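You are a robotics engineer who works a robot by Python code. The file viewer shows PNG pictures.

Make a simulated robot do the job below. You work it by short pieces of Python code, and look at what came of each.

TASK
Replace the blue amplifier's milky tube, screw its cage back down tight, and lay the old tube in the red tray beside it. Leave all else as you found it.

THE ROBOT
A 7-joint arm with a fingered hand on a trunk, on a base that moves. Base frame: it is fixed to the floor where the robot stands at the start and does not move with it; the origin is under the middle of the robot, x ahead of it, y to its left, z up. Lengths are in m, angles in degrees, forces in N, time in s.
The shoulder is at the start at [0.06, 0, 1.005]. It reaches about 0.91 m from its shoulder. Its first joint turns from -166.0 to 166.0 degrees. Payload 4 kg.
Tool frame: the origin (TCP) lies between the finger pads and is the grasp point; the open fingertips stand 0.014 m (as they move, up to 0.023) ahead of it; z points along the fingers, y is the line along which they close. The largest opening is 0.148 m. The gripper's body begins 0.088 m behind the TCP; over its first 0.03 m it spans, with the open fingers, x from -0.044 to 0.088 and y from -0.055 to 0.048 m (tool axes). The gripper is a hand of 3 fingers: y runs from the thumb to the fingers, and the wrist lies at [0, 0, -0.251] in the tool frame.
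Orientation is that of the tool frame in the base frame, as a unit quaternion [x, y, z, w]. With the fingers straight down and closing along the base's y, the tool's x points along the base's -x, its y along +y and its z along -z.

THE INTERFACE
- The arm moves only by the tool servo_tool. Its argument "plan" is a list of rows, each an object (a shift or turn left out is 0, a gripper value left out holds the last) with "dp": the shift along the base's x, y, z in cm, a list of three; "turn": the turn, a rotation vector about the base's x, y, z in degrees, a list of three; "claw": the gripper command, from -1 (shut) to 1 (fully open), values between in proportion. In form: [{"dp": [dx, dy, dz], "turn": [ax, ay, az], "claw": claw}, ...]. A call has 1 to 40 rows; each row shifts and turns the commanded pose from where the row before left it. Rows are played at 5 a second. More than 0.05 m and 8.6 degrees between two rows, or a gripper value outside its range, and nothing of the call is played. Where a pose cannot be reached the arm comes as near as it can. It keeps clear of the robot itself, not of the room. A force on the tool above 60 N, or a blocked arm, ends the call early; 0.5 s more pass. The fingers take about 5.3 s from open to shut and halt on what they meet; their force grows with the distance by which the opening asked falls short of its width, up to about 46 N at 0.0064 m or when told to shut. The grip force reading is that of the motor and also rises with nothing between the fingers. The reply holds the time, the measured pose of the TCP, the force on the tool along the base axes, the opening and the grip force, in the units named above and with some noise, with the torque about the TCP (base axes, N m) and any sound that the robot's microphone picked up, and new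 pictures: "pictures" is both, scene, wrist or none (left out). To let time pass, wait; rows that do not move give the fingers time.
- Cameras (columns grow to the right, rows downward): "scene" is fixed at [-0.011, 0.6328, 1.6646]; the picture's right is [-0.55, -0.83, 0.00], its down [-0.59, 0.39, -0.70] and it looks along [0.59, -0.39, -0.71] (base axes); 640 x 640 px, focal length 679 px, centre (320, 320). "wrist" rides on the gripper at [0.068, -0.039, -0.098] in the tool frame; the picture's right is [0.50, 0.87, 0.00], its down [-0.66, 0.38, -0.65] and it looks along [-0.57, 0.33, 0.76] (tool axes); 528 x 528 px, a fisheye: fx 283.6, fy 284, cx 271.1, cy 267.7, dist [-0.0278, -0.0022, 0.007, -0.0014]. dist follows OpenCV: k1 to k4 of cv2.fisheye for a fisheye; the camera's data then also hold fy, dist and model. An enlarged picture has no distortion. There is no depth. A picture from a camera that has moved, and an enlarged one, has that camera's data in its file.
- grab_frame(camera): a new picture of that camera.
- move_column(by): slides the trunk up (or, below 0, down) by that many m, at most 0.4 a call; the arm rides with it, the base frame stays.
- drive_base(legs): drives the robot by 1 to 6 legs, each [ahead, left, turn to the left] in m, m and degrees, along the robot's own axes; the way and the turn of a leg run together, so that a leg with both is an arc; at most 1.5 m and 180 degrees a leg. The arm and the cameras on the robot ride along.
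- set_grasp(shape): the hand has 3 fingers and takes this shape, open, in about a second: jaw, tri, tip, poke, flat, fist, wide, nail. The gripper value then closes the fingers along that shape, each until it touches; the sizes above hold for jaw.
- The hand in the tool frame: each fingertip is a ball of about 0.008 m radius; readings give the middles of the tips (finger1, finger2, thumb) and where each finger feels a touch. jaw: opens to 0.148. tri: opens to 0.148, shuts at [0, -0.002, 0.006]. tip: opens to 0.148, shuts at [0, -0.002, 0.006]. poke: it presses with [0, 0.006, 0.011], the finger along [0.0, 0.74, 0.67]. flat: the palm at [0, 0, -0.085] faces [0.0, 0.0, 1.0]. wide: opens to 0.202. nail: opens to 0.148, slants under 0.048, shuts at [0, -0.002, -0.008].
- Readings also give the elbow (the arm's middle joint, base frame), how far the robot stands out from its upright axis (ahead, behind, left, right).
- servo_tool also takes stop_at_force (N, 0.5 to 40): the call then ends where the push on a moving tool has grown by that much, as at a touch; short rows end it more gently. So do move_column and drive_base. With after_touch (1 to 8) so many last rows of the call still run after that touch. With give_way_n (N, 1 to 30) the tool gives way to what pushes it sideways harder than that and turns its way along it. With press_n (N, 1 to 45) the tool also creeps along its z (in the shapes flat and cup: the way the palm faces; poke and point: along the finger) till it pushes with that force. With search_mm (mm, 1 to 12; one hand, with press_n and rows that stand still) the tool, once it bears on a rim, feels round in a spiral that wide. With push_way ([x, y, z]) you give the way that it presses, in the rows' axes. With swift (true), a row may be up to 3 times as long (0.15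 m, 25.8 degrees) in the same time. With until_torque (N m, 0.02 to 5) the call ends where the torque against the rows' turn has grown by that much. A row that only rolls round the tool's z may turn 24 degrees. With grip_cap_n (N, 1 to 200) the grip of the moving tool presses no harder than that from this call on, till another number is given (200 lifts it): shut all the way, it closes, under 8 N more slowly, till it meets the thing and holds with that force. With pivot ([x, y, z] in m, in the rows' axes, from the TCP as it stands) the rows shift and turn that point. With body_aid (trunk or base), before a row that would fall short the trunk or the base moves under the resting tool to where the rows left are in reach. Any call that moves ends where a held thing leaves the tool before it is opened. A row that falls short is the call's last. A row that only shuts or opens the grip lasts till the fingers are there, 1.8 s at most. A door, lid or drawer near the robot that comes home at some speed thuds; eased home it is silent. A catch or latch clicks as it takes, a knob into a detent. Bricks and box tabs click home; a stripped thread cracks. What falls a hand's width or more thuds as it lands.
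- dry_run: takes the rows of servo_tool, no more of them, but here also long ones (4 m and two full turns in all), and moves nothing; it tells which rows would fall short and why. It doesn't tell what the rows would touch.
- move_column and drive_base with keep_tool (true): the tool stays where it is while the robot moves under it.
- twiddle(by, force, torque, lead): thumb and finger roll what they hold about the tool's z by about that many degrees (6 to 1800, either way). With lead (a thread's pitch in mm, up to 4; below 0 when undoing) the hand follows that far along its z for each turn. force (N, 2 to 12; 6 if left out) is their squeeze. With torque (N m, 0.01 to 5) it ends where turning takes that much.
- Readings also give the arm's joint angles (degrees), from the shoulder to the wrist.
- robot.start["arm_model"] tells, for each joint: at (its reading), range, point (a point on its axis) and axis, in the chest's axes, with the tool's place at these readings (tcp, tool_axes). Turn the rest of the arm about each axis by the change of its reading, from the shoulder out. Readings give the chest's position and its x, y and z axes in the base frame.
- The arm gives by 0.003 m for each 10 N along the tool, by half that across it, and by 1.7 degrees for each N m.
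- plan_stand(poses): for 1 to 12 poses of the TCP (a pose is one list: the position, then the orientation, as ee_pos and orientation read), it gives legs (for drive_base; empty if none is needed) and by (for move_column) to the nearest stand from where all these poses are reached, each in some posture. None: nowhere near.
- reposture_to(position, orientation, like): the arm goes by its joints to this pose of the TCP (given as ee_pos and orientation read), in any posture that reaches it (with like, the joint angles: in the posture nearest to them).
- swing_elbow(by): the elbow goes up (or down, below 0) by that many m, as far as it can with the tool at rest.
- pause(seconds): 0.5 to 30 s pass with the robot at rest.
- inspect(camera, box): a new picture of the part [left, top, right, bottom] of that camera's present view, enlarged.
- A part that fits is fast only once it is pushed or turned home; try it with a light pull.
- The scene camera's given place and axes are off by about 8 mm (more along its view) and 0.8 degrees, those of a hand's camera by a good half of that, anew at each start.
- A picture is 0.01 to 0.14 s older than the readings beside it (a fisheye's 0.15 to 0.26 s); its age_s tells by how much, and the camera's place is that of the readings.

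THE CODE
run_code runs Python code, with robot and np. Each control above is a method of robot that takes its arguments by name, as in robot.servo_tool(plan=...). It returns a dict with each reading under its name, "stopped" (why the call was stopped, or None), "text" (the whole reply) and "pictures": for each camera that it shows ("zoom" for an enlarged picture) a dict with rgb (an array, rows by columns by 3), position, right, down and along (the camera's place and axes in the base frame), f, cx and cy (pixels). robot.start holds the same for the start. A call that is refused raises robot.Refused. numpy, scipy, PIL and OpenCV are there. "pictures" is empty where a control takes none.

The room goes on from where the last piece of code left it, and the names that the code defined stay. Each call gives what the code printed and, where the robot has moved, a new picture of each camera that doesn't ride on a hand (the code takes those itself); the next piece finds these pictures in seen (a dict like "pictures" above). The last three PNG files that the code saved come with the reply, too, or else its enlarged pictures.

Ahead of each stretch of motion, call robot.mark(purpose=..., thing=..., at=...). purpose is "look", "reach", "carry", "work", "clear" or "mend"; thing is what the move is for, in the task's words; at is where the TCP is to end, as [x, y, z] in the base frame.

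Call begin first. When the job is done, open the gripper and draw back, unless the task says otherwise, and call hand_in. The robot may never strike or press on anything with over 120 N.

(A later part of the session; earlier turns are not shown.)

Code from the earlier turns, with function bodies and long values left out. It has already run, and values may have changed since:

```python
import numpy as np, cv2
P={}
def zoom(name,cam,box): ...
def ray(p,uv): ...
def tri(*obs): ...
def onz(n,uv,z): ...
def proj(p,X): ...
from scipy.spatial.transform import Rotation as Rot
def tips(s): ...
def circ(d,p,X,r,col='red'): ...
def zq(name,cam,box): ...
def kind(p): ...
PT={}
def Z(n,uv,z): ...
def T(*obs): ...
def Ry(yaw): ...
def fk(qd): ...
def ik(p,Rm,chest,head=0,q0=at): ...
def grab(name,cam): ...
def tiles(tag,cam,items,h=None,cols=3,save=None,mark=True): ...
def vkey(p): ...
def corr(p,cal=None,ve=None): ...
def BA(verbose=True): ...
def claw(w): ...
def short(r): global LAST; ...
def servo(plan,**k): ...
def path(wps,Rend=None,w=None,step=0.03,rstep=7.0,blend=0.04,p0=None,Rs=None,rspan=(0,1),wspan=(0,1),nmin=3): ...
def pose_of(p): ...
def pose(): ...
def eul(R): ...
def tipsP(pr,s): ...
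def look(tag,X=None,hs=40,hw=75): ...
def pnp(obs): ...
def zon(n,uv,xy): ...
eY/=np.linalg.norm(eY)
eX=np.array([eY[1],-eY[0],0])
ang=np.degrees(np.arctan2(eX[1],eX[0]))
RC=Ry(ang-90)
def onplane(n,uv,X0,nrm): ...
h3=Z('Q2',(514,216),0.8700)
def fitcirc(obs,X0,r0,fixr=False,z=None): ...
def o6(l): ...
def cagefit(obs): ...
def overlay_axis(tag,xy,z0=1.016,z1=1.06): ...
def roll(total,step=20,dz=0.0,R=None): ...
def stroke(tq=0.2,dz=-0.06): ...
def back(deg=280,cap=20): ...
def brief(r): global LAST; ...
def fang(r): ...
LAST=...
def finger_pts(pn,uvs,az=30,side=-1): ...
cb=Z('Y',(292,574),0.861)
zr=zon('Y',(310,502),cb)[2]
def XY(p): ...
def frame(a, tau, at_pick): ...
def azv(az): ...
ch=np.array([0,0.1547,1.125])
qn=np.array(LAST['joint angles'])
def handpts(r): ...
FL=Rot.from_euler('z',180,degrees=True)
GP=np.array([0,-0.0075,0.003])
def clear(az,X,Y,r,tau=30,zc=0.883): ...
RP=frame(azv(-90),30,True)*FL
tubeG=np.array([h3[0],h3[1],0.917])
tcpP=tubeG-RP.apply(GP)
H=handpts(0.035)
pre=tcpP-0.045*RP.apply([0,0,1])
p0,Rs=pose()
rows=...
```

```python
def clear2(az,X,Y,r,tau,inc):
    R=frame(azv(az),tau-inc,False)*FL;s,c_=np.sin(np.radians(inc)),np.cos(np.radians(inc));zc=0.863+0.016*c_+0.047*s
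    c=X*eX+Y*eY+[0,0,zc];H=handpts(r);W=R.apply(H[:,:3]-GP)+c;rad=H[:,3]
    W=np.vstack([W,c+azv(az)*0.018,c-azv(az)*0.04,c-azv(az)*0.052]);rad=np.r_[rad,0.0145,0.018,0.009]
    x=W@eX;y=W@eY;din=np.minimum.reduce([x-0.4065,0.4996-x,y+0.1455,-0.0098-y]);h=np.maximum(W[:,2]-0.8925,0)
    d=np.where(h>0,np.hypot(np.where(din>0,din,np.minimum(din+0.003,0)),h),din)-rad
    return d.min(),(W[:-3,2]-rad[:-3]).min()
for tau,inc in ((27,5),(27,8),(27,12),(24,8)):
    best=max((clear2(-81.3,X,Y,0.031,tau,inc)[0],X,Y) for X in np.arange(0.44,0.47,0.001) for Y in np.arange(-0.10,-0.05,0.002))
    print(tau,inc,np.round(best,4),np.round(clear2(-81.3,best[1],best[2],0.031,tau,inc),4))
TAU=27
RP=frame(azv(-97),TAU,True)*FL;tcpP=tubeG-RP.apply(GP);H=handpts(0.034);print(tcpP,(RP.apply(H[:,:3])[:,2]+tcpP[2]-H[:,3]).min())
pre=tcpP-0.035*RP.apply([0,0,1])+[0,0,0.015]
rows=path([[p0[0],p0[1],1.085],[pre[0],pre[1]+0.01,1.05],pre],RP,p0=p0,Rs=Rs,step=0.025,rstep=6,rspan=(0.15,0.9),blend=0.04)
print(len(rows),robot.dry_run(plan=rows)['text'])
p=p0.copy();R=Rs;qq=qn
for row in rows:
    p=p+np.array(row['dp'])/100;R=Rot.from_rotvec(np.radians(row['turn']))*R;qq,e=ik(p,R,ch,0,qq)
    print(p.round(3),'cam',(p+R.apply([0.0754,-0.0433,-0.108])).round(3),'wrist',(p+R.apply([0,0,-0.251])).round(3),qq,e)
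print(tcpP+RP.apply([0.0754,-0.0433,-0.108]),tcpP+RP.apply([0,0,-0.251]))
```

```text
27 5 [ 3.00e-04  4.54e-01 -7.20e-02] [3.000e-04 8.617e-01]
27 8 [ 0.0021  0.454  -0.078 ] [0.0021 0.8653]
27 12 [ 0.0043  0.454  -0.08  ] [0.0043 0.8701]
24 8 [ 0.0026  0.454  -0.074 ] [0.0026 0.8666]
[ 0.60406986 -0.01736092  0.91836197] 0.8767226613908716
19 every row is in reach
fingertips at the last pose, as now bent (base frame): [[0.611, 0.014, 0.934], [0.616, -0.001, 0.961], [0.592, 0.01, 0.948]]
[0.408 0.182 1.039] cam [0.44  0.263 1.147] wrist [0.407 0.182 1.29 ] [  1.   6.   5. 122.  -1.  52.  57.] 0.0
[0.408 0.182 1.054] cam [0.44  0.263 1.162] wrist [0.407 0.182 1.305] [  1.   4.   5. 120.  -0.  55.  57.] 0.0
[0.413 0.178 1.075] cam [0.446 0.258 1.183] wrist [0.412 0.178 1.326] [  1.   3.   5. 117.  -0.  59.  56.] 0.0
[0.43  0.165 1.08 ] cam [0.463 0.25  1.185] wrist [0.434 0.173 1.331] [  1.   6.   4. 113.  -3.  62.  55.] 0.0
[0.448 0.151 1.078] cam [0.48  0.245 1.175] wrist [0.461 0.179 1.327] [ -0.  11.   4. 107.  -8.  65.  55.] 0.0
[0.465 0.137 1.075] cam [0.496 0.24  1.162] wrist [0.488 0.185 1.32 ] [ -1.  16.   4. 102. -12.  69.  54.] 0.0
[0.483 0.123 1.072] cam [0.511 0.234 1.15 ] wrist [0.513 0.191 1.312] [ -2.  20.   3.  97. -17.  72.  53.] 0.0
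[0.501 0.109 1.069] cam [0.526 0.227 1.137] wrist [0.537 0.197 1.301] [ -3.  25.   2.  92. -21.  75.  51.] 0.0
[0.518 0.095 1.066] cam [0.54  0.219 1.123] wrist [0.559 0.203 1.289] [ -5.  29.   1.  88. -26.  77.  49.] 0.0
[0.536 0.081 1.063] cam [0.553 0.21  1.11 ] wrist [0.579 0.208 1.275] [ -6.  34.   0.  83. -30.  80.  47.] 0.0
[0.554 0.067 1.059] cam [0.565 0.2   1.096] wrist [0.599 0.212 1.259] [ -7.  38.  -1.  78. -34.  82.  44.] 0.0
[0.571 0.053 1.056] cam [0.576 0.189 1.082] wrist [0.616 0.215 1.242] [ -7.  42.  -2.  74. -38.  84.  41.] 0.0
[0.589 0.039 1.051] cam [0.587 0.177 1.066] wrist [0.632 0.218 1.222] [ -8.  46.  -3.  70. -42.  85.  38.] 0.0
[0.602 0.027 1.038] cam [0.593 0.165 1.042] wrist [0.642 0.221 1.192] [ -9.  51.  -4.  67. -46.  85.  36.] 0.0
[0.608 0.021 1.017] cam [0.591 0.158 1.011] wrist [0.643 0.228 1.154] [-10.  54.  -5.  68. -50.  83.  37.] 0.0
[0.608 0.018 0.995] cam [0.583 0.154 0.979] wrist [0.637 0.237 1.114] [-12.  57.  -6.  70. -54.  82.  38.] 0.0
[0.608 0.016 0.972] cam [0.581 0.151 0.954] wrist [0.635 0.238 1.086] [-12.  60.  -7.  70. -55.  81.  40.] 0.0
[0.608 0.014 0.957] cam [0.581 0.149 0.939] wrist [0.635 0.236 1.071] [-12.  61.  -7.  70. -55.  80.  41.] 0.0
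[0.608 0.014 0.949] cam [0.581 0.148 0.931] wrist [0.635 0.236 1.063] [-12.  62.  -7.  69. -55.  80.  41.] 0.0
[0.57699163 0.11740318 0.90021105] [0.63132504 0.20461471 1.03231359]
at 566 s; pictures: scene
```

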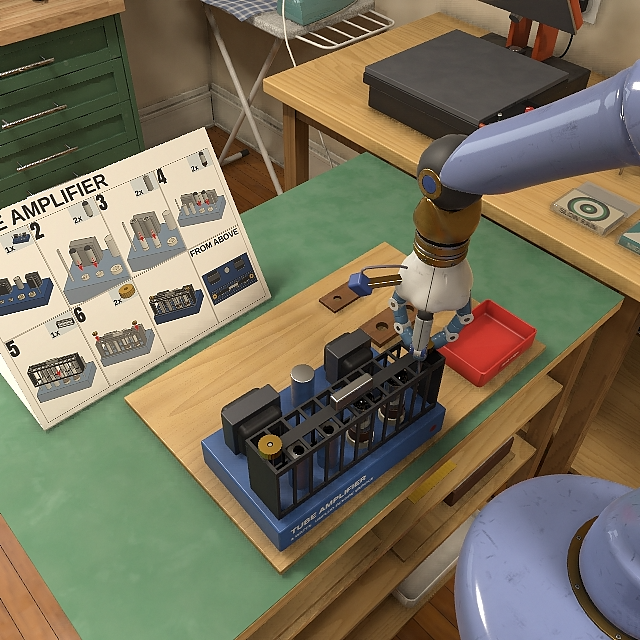

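```python
robot.mark(purpose='clear',thing="the cage's right thumb nut",at=[0.409,0.18,1.08])
r=servo([{'claw':claw(0.040),'dp':[0,0,0.12]},{}])
p0,Rs=pose()
robot.mark(purpose='reach',thing="the old tube",at=[float(v) for v in tcpP])
rows=path([[p0[0],p0[1],1.085],[pre[0],pre[1]+0.01,1.05],pre],RP,w=0.054,p0=p0,Rs=Rs,step=0.025,rstep=6,rspan=(0.15,0.9),wspan=(0.15,1),blend=0.04)
r=servo(rows)
a,b=pose();print(a.round(4),np.degrees((b*RP.inv()).as_rotvec()).round(2),pre)
look('M',tubeG+[0,0.02,0],hs=75,hw=110)
tiles('N','scene',[('nutR',PT['nutR2']-[0,0,0.008]),('nutL',PT['nutL']-[0,0,0.008])],h=27,mark=False)
```

```text
time: 566.6; ee_pos: [0.4077, 0.1818, 1.0339]; wrist_force: [0.3, 0.0, 0.4]; wrist_torque: [0.04, 0.03, 0.03]; opening: 0.0282; finger_force: 0.1; shape: tip; fingertips: [[0.0185, 0.0056, 0.0045], [-0.0177, 0.0123, 0.0053], [-0.0002, -0.0194, 0.0033]]; joint angles: [0.9, 6.2, 5.3, 122.6, -0.4, 50.9, 57.5]; joints allow a turn about the tool's z of: [110.0, -230.0] | rot [-142.8   -0.3    0.2]
time: 571.0; ee_pos: [0.6058, 0.0124, 0.9504]; wrist_force: [-0.5, 0.2, -1.3]; wrist_torque: [-0.02, -0.02, -0.03]; opening: 0.0542; finger_force: 0.0; shape: tip; fingertips: [[0.0305, 0.0169, 0.0053], [-0.0305, 0.0182, 0.0062], [0.0004, -0.0354, 0.006]]; joint angles: [-12.2, 62.1, -7.8, 70.0, -54.4, 79.2, 41.6]; joints allow a turn about the tool's z of: [190.0, -220.0] | rot [-93.5   6.3 -63.1]
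[0.6062 0.0135 0.9502] [-0.27 -0.15 -0.21] [0.60787038 0.01359185 0.94925164]
NnutR [323. 321.]
NnutL [319. 323.]
at 571 s; pictures: scene, M.png, N.png
```

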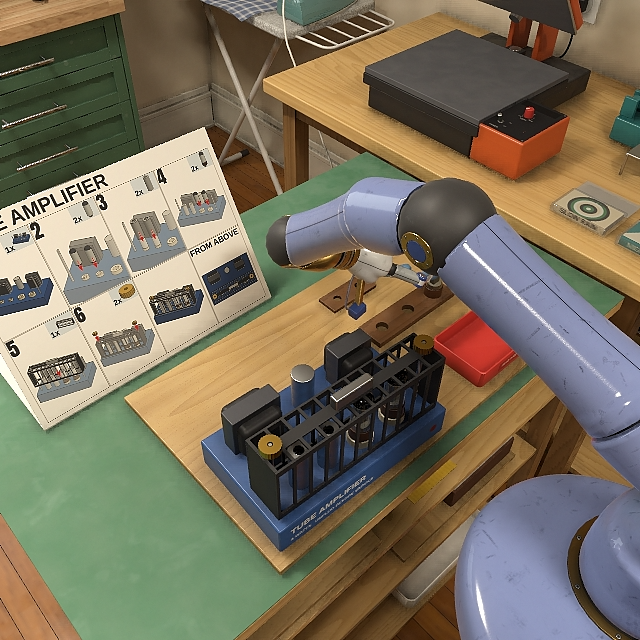

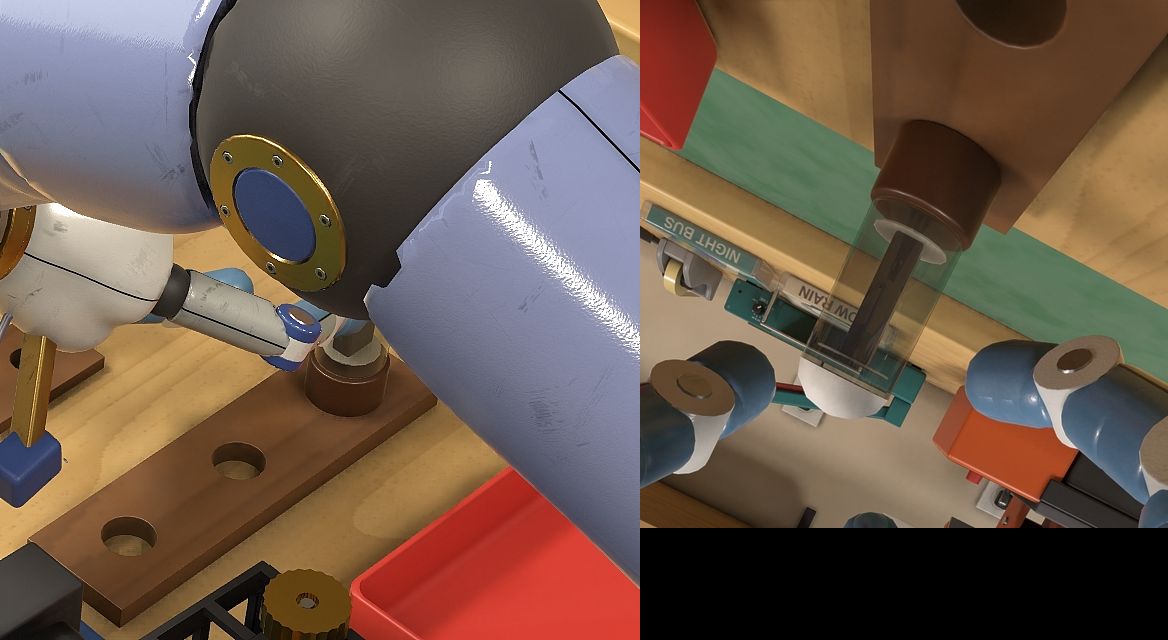

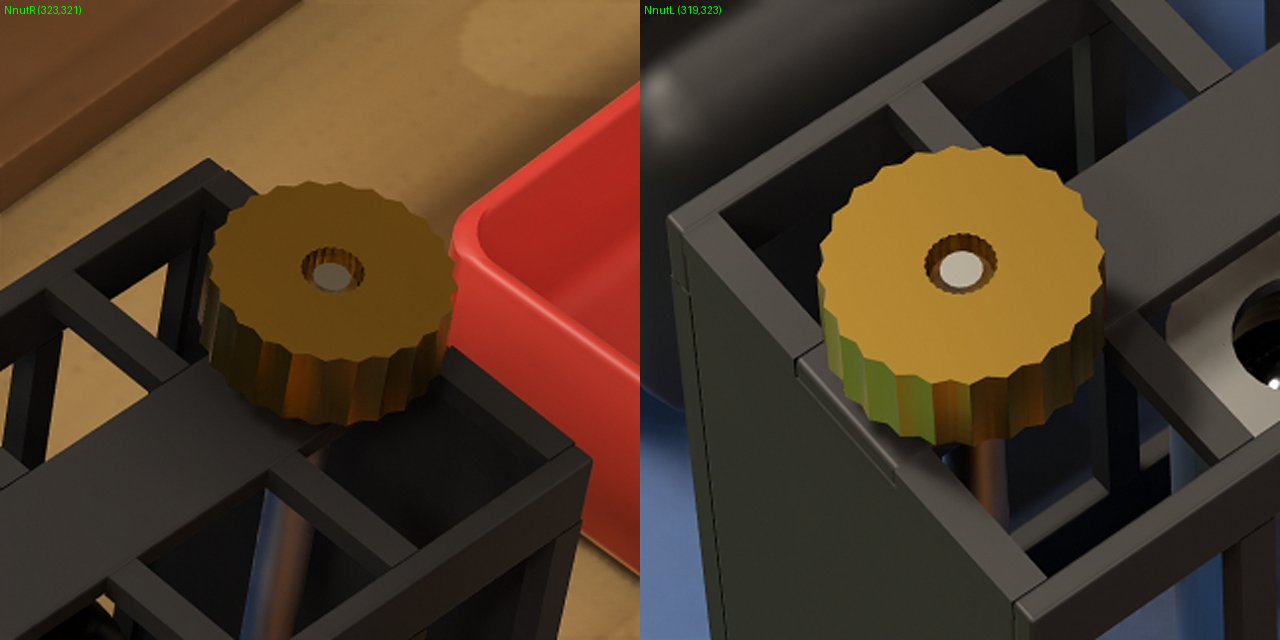

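```python
dv=azv(-97)
print(onplane('Mw',(206,377),tubeG,dv),onplane('Mw',(281,225),tubeG,dv))
print(fitcirc([('Ms',[(305,386),(318,409),(345,416),(370,411),(385,396)])],h3,0.016,fixr=True,z=True))
tb=onplane('Mw',(240,305),tubeG,dv);tb[2]=0.917;print(tb)
tcpP=tb-RP.apply(GP+[0,-0.001,0]);p0,Rs=pose()
r=servo(path([tcpP],p0=p0,step=0.008),stop_at_force=3)
a,b=pose();print(a.round(4),tcpP)
look('M',tubeG,hs=60,hw=100)
```

```text
[ 0.59413731 -0.01883445  0.93593419] [ 0.59463269 -0.01889528  0.88922742]
(array([ 0.5963, -0.0199,  0.87  ,  0.016 ]), array([-0.4,  0.7, -0.2, -0.5,  0.4, -0. ,  0. ]))
[ 0.59398176 -0.01881536  0.917     ]
time: 573.5; ee_pos: [0.603, -0.0182, 0.9192]; wrist_force: [0.4, -0.8, 0.5]; wrist_torque: [-0.01, 0.0, 0.01]; opening: 0.0542; finger_force: 0.0; shape: tip; fingertips: [[0.0305, 0.0169, 0.0053], [-0.0305, 0.0182, 0.0062], [0.0004, -0.0354, 0.006]]; joint angles: [-9.2, 64.9, -7.5, 70.6, -56.7, 75.5, 43.6]; joints allow a turn about the tool's z of: [180.0, -220.0] | rot [-93.5   6.3 -62.9]
[ 0.6031 -0.0164  0.9185] [ 0.60274416 -0.01719815  0.91836197]
at 573 s; pictures: scene, M.png
```

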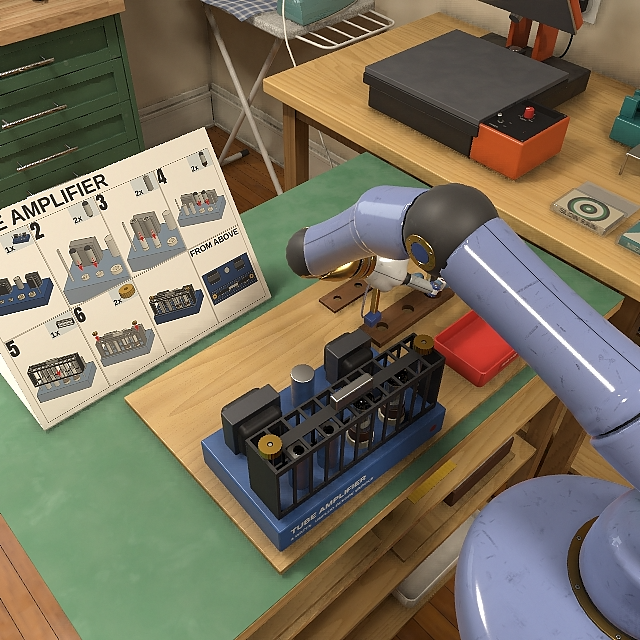

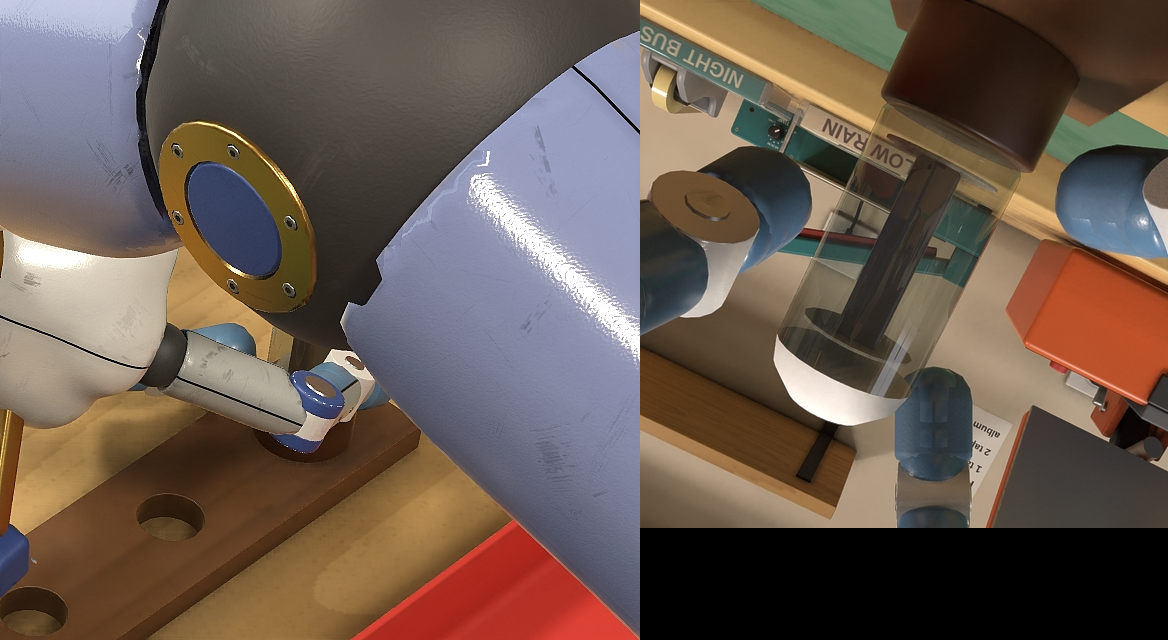

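```python
r=servo([{'claw':claw(0.044)},{'claw':-1},{},{},{},{}],grip_cap_n=8)
a,b=pose();print(a.round(4),tcpP)
look('M',tubeG,hs=60,hw=100)
```

```text
time: 576.2; ee_pos: [0.6031, -0.0178, 0.9194]; wrist_force: [-0.1, 0.3, 0.3]; mean force: [0.14, 0.15, 0.06]; wrist_torque: [0.03, -0.04, 0.01]; opening: 0.0344; finger_force: 8.0; shape: tip; fingertips: [[0.0141, 0.0093, 0.0046], [-0.0141, 0.0095, 0.0043], [-0.0006, -0.0287, 0.0063]]; touch: [[0.0123, 0.0043, 0.0055], [-0.0122, 0.0039, 0.0011], [0.0007, -0.0242, 0.0043]]; joint angles: [-9.2, 64.9, -7.5, 70.6, -56.7, 75.5, 43.6]; joints allow a turn about the tool's z of: [180.0, -220.0] | rot [-93.5   6.3 -62.9]
[ 0.6031 -0.016   0.9187] [ 0.60274416 -0.01719815  0.91836197]
at 576 s; pictures: scene, M.png
```

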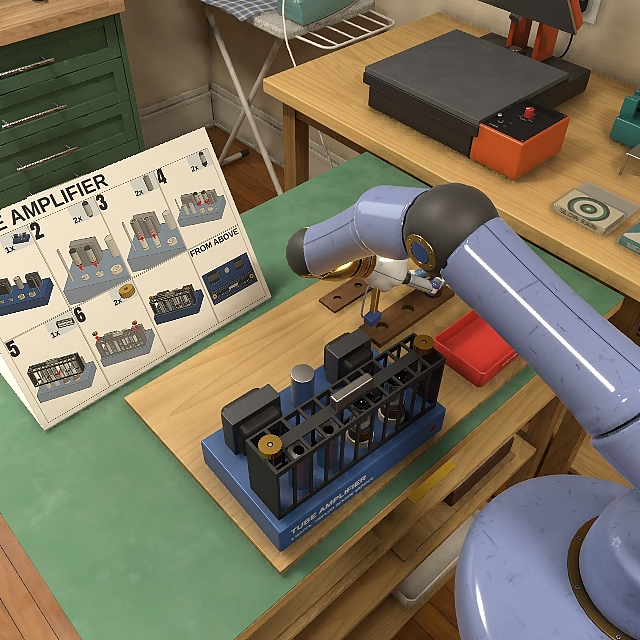

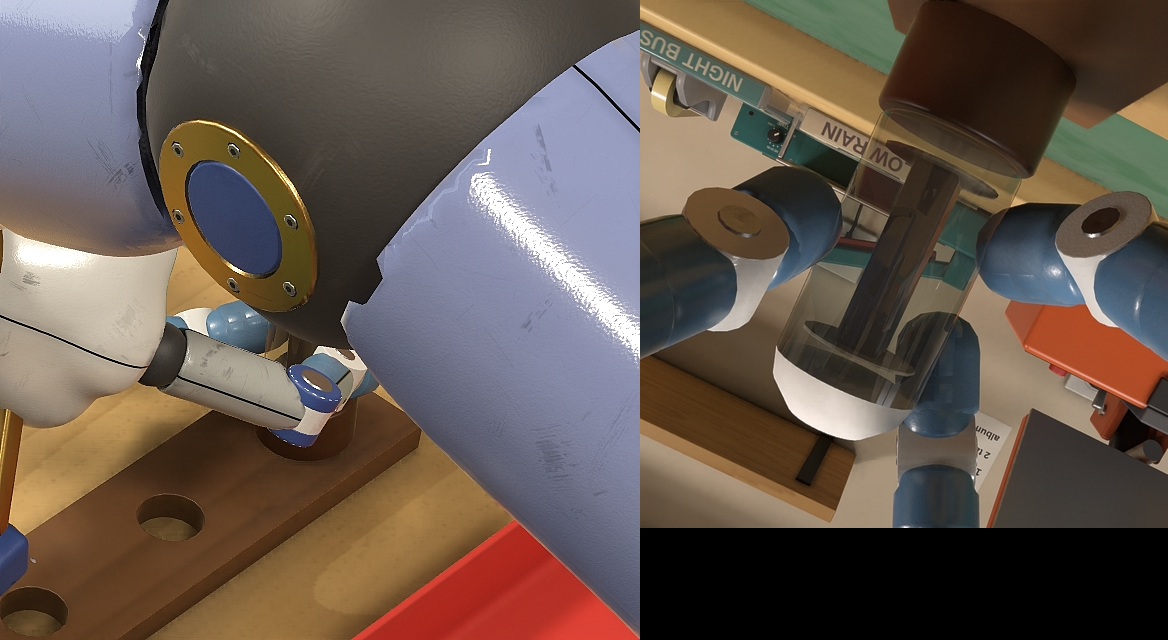

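```python
INC=8
RL=frame(azv(ang-90),TAU-INC,False)*FL
cL=0.454*eX-0.077*eY+[0,0,0.863+0.016+0.047*np.sin(np.radians(INC))];tcpL=cL-RL.apply(GP);print(tcpL)
robot.mark(purpose='carry',thing="the old tube",at=[float(v) for v in tcpL])
r=servo([{'dp':[0,0,0.3]}]+[{'dp':[0,0,0.5]}]*4,stop_at_force=4)
look('M',tubeG+[0,0,0.02],hs=60,hw=100)
p0,Rs=pose()
rows=path([[p0[0],p0[1],0.99],[tcpL[0],tcpL[1],0.99],tcpL+[0,0,0.04]],RL,p0=p0,Rs=RP,step=0.02,rstep=5.5,rspan=(0.05,0.9),blend=0.035)
print(len(rows),robot.dry_run(plan=rows)['text'])
```

```text
[ 0.46798963 -0.00695155  0.88837769]
time: 577.8; ee_pos: [0.6023, -0.0201, 0.9424]; wrist_force: [-0.2, -0.9, -1.1]; wrist_torque: [0.01, -0.02, -0.02]; opening: 0.0334; finger_force: 8.5; shape: tip; fingertips: [[0.0147, 0.0079, 0.0055], [-0.0139, 0.0082, 0.0034], [-0.0003, -0.0299, 0.0048]]; touch: [[0.0142, 0.0037, 0.007], [-0.012, 0.0035, 0.0016], [0.0011, -0.0234, 0.0047]]; joint angles: [-9.3, 61.9, -7.7, 72.2, -56.6, 76.1, 42.3]; joints allow a turn about the tool's z of: [190.0, -220.0] | rot [-93.5   6.3 -62.9]
20 every row is in reach
fingertips at the last pose, as now bent (base frame): [[0.474, 0.01, 0.93], [0.477, -0.018, 0.921], [0.438, -0.01, 0.924]]
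at 578 s; pictures: scene, M.png
```

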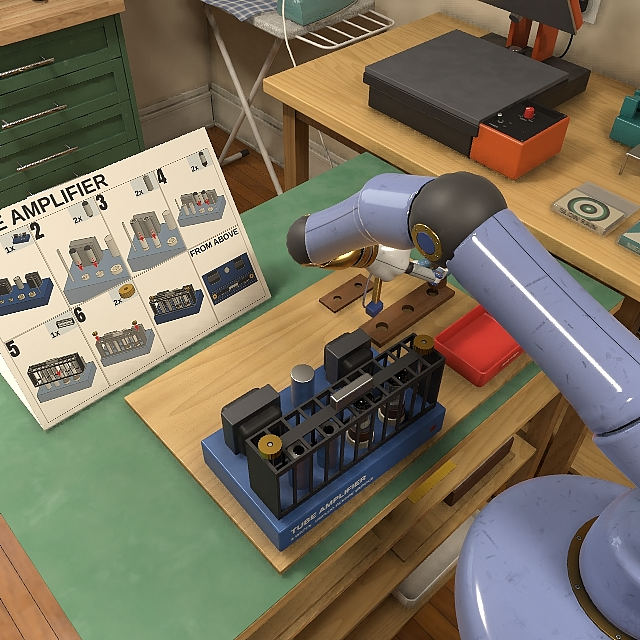

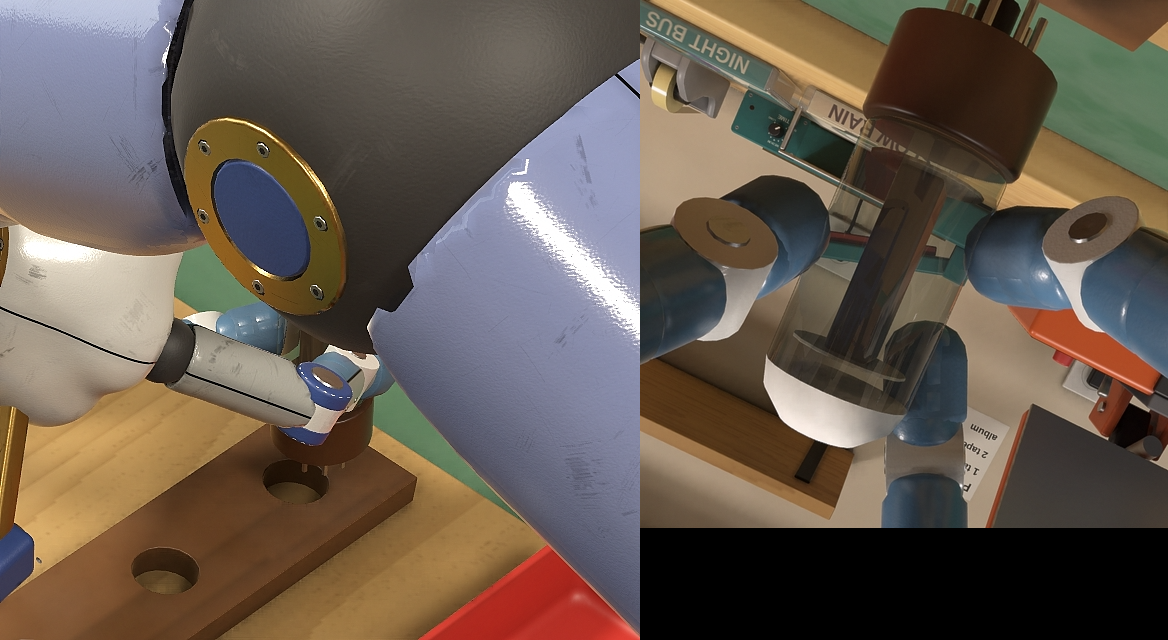

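```python
r=servo(rows)
a,b=pose();print(a.round(4),np.degrees((b*RL.inv()).as_rotvec()).round(2),XY(a))
look('M',a-[0,0,0.02],hs=65,hw=120)
```

```text
time: 582.0; ee_pos: [0.4682, -0.0081, 0.9298]; wrist_force: [0.5, -0.2, -0.2]; wrist_torque: [-0.04, -0.02, 0.03]; opening: 0.0334; finger_force: 7.7; shape: tip; fingertips: [[0.0147, 0.0079, 0.0055], [-0.0139, 0.0082, 0.0034], [-0.0003, -0.0299, 0.0048]]; touch: [[0.0137, 0.0032, 0.0071], [-0.0124, 0.0028, 0.0017], [0.0009, -0.0242, 0.0044]]; joint angles: [48.1, 39.6, 24.7, 98.5, -0.6, 55.9, -35.2]; joints allow a turn about the tool's z of: [250.0, -180.0] | rot [-81.9   2.9  18.5]
[ 0.4677 -0.0065  0.9288] [-0.36  0.07 -0.22] [ 0.4613 -0.0775]
at 582 s; pictures: scene, M.png
```

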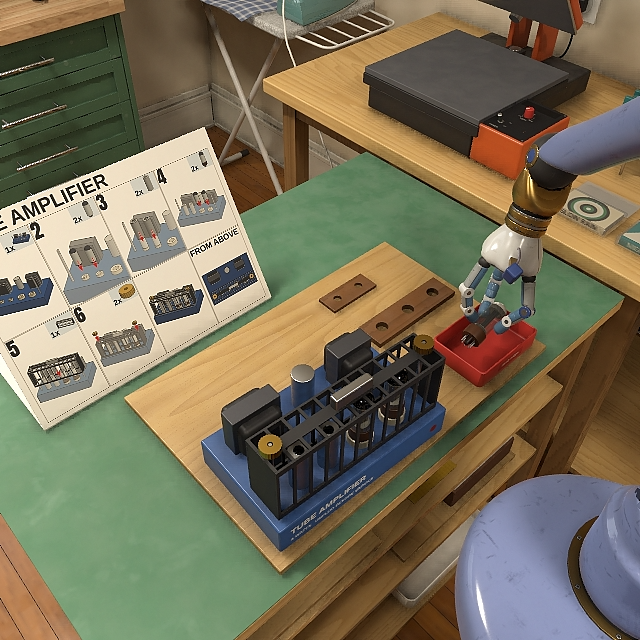

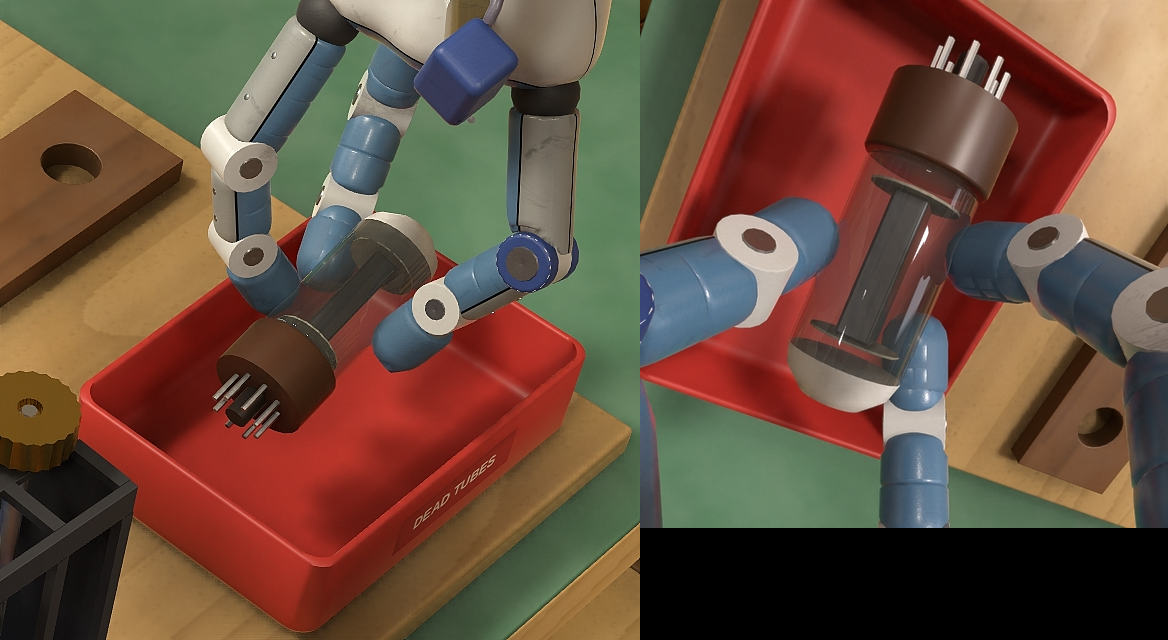

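```python
r=servo([{'dp':[0.03,0,-0.5]}]*6+[{'dp':[0,0,-0.25]}]*2+[{'dp':[0,0,-0.12]}]*9,stop_at_force=2.2)
a,b=pose();print(a.round(4),XY(a))
look('M',a,hs=65,hw=120)
```

```text
time: 584.9; ee_pos: [0.4701, -0.0077, 0.8933]; wrist_force: [-1.5, -0.9, 1.3]; wrist_torque: [0.06, 0.04, -0.01]; opening: 0.0334; finger_force: 7.8; shape: tip; fingertips: [[0.0147, 0.0079, 0.0055], [-0.0138, 0.0082, 0.005], [-0.0003, -0.0299, 0.0048]]; touch: [[0.0146, 0.004, 0.0067], [-0.0132, 0.003, 0.0022], [0.001, -0.0247, 0.0049]]; joint angles: [47.0, 44.0, 23.4, 98.4, -1.6, 51.7, -35.4]; joints allow a turn about the tool's z of: [250.0, -180.0]; stopped in row 12: the force on the tool changed by as much as was asked; the commanded pose now lies on the row's line, as far along as the tool got | rot [-81.9   2.9  18.5]
[ 0.471  -0.0064  0.8926] [ 0.4645 -0.0779]
at 585 s; pictures: scene, M.png
```

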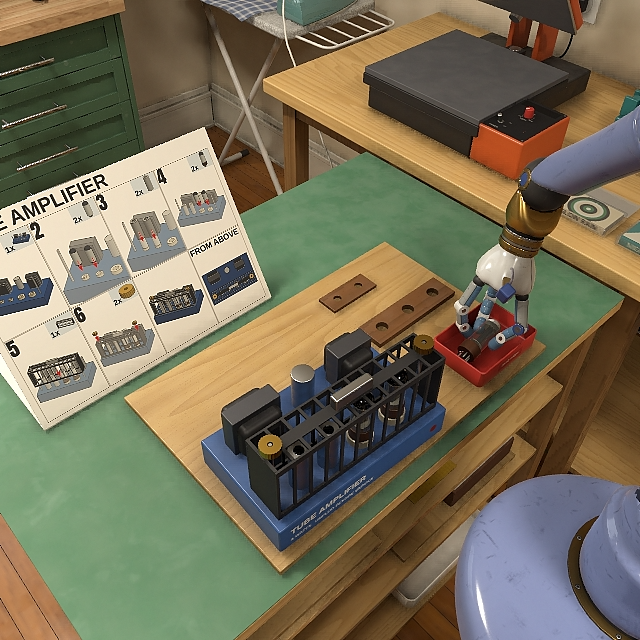

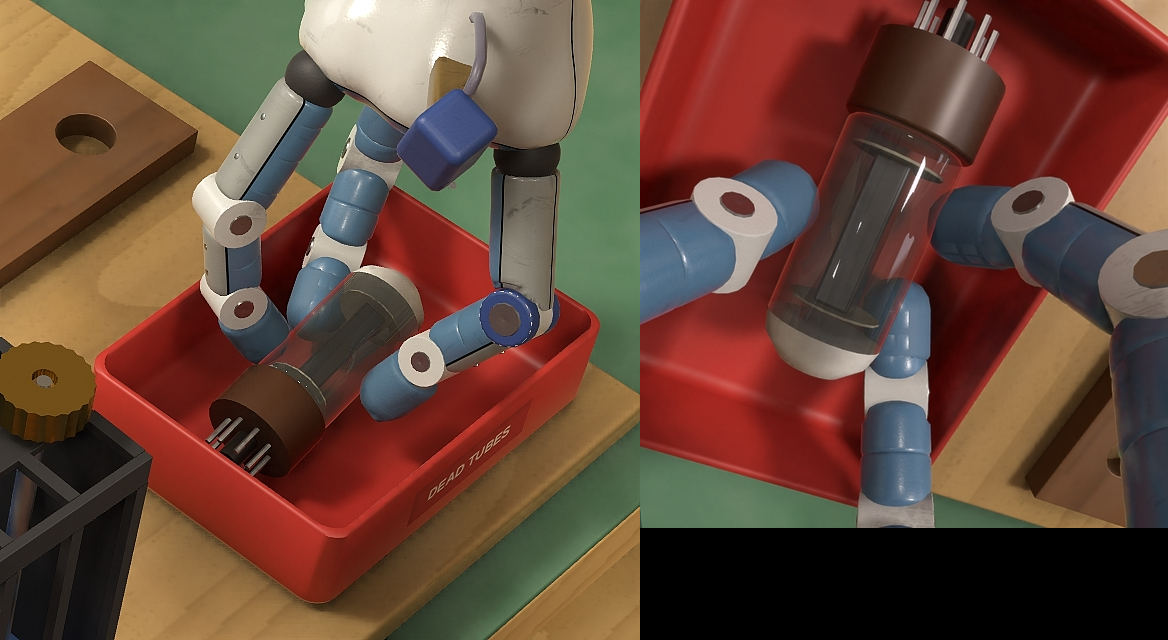

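```python
A=T(('Ms',(249,436)),('Mw',(301,58)));B=T(('Ms',(381,305)),('Mw',(182,334)));print(A,B,np.linalg.norm(A[0]-B[0]),np.degrees(np.arcsin((B[0]-A[0])[2]/np.linalg.norm(A[0]-B[0]))),XY(A[0]),XY(B[0]))
print([t.round(4) for t in tipsP(pose(),LAST)])
```

```text
(array([0.4525, 0.0369, 0.8805]), [0.6, 0.6]) (array([ 0.4666, -0.0311,  0.8894]), [0.7, 0.7]) 0.07001442708470877 7.303006605186097 [ 0.4529 -0.0323] [ 0.4565 -0.1016]
[array([0.4765, 0.0103, 0.8921]), array([ 0.4808, -0.0165,  0.8834]), array([ 0.4412, -0.0096,  0.888 ])]
at 585 s; pictures: none, as the robot has not moved
```

```python
p0,Rs=pose();pv=A[0]-[0,0,0.016]-p0
r=servo([{'turn':[float(v) for v in eX*1.5],'dp':[-0.02,0,0]}]*4,pivot=[float(v) for v in pv],stop_at_force=3)
a,b=pose();print(a.round(4),XY(a))
look('M',a,hs=65,hw=120)
robot.mark(purpose='clear',thing="the old tube",at=[0.44,-0.03,1.10])
r=servo([{'claw':claw(0.039)},{},{'claw':claw(0.046),'dp':[0,0,0.2]},{'dp':[0,0,0.2]},{}])
look('K',a,hs=65,hw=120)
```

```text
time: 586.2; ee_pos: [0.4682, -0.0114, 0.8866]; wrist_force: [1.2, -0.2, 1.9]; wrist_torque: [0.07, 0.05, -0.04]; opening: 0.0334; finger_force: 7.8; shape: tip; fingertips: [[0.0147, 0.0079, 0.0055], [-0.0138, 0.0082, 0.005], [-0.0003, -0.0299, 0.0048]]; touch: [[0.0139, 0.0043, 0.0062], [-0.0127, 0.0028, 0.0025], [0.001, -0.0242, 0.0057]]; joint angles: [50.1, 48.4, 25.1, 94.1, 0.9, 56.7, -39.3]; joints allow a turn about the tool's z of: [250.0, -180.0] | rot [-82.2   3.6  24.7]
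[ 0.4692 -0.0085  0.8871] [ 0.4624 -0.0797]
time: 588.1; ee_pos: [0.4694, -0.0093, 0.8914]; wrist_force: [-1.0, 0.0, -0.1]; wrist_torque: [-0.06, -0.01, 0.01]; opening: 0.0466; finger_force: 0.1; shape: tip; fingertips: [[0.0254, 0.0158, 0.0056], [-0.0266, 0.0154, 0.0062], [0.0, -0.0316, 0.0063]]; touch: [-, [-0.0517, 0.0298, -0.0306], -]; joint angles: [50.1, 47.7, 25.1, 94.2, 0.9, 57.0, -39.2]; joints allow a turn about the tool's z of: [250.0, -180.0] | rot [-82.1   3.8  24.6]
at 588 s; pictures: scene, M.png, K.png
```

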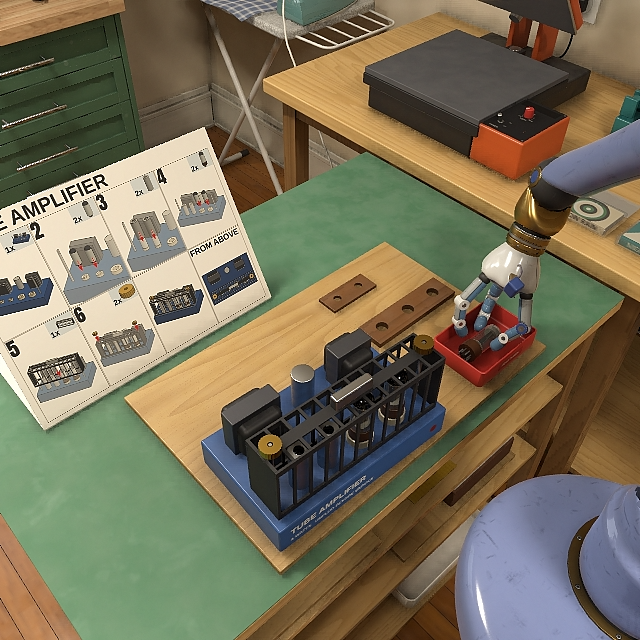

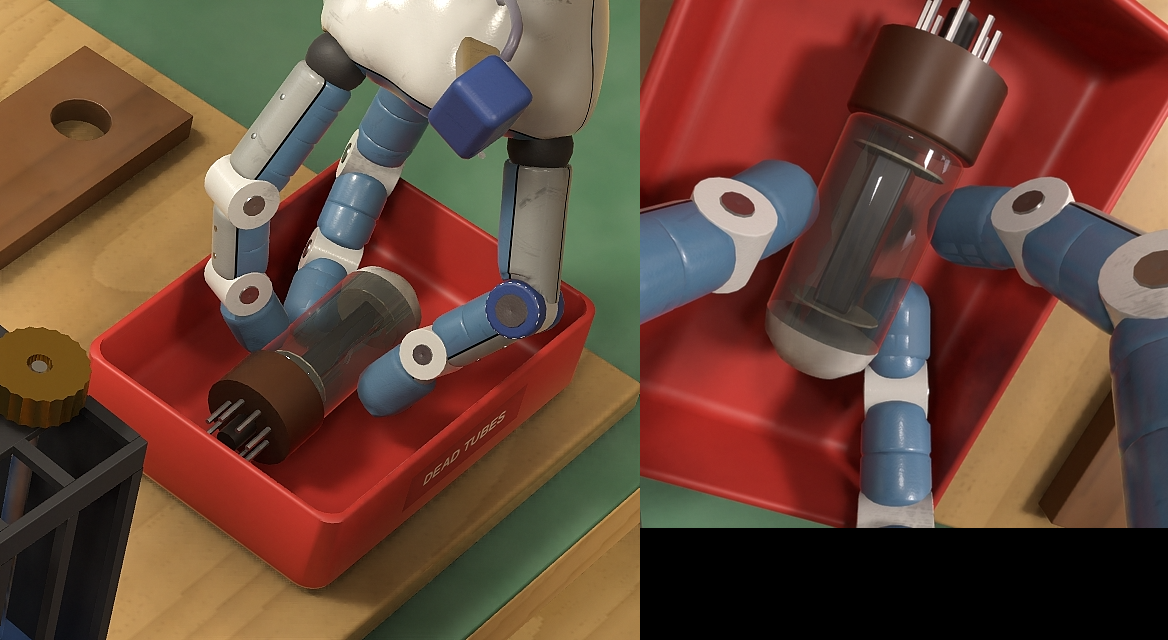

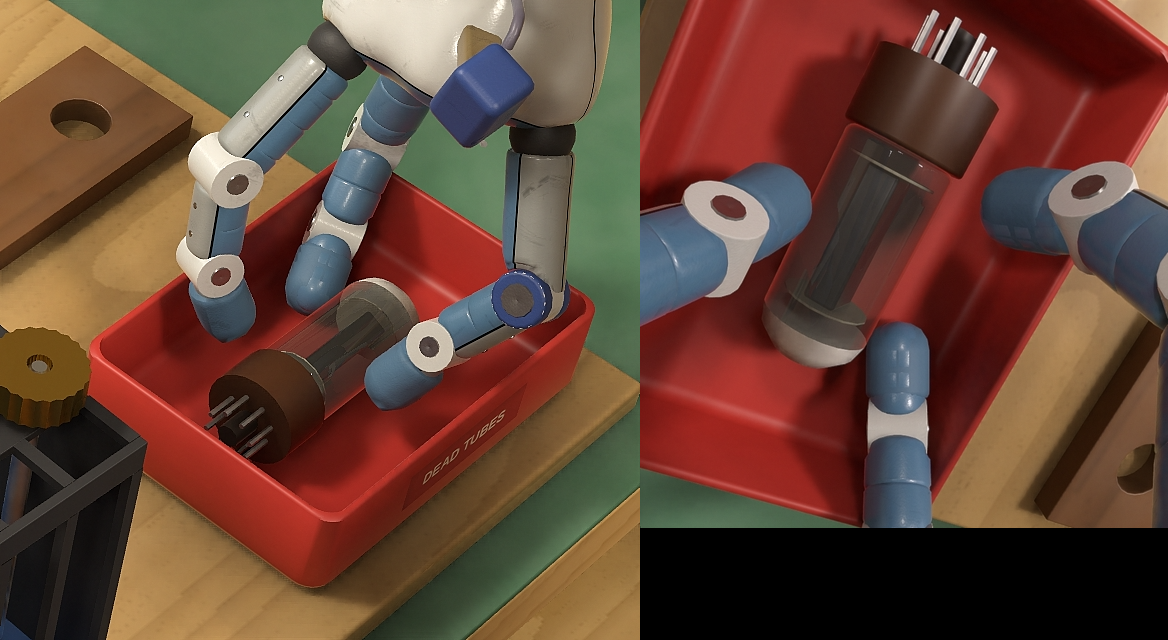

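```python
p0,Rs=pose()
robot.mark(purpose='clear',thing="the old tube",at=[0.40,-0.06,1.12])
r=servo([{'dp':[-0.05,0.05,0.5]}]+path([p0+[0,0,0.13],[0.40,-0.06,1.12]],RC,w=0.148,p0=p0+[0,0,0.005],Rs=Rs,step=0.022,rspan=(0.25,1),wspan=(0.25,1))+[{},{}])
zoom('Z1','scene',[190,290,460,560]);zoom('Z2','scene',[420,280,545,405]);zoom('Z3','scene',[325,345,445,465]);
```

```text
time: 591.7; ee_pos: [0.3989, -0.0592, 1.1225]; wrist_force: [0.0, -0.2, 1.1]; mean force: [-0.41, 0.39, 0.39]; wrist_torque: [0.01, -0.02, -0.01]; opening: 0.1473; finger_force: 0.1; shape: tip; fingertips: [[0.071, 0.0412, 0.0061], [-0.0719, 0.0411, 0.0055], [0.0004, -0.082, 0.0056]]; joint angles: [53.0, 9.0, 23.1, 102.7, -4.0, 69.0, -37.4]; joints allow a turn about the tool's z of: [210.0, -140.0] | rot [-81.3   0.1  -0.2]
at 592 s; pictures: scene, Z1.png, Z2.png, Z3.png
```

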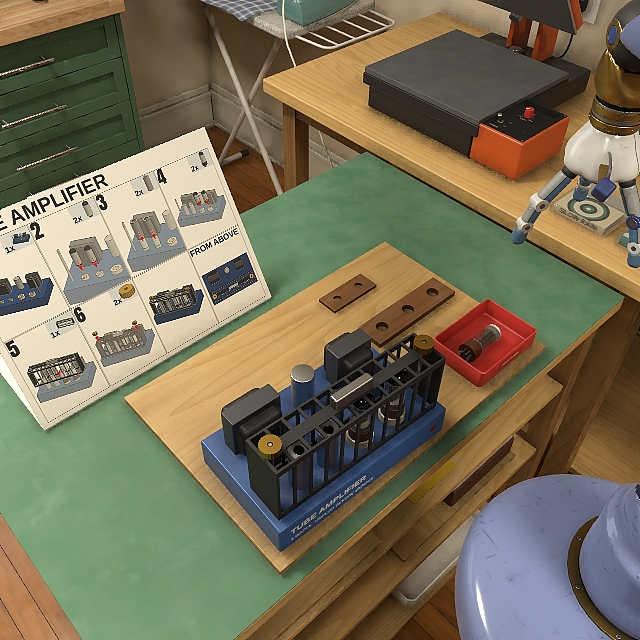

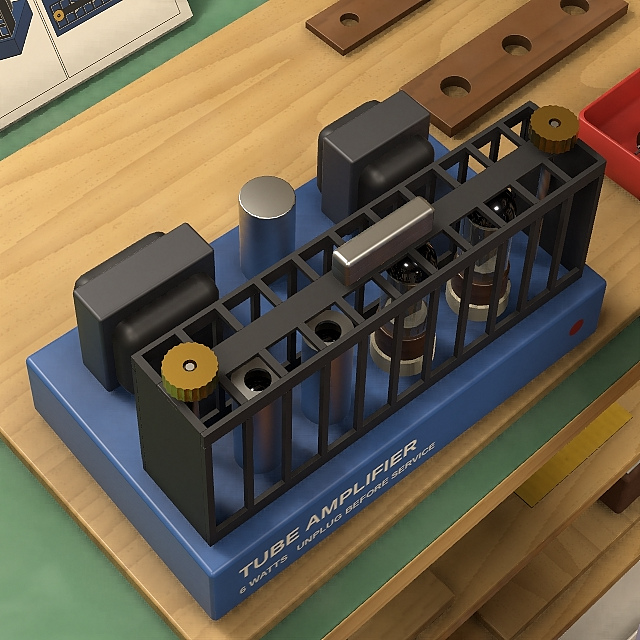

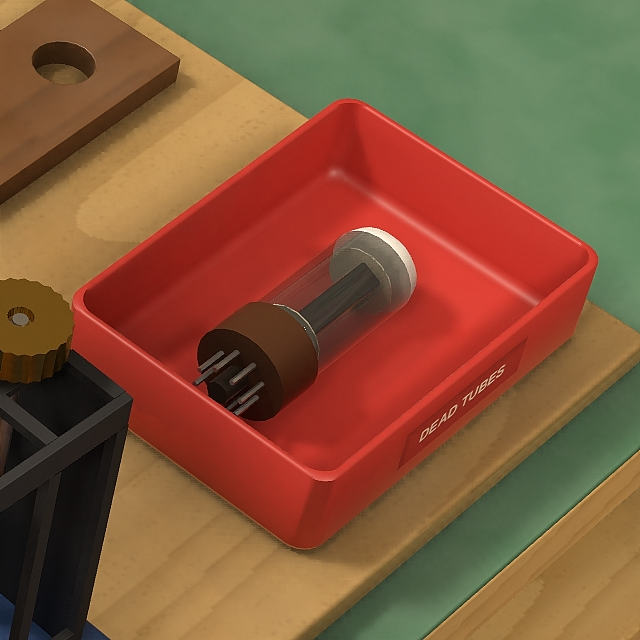

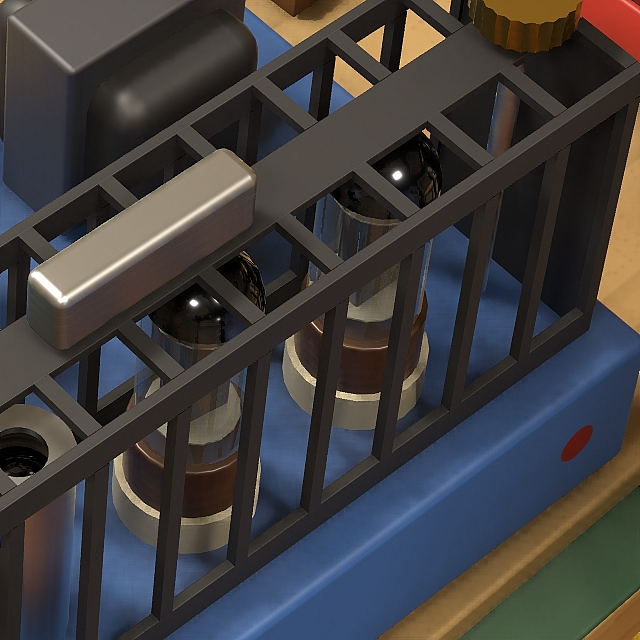

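Request:
hand_in()

```text
Handed in.
```

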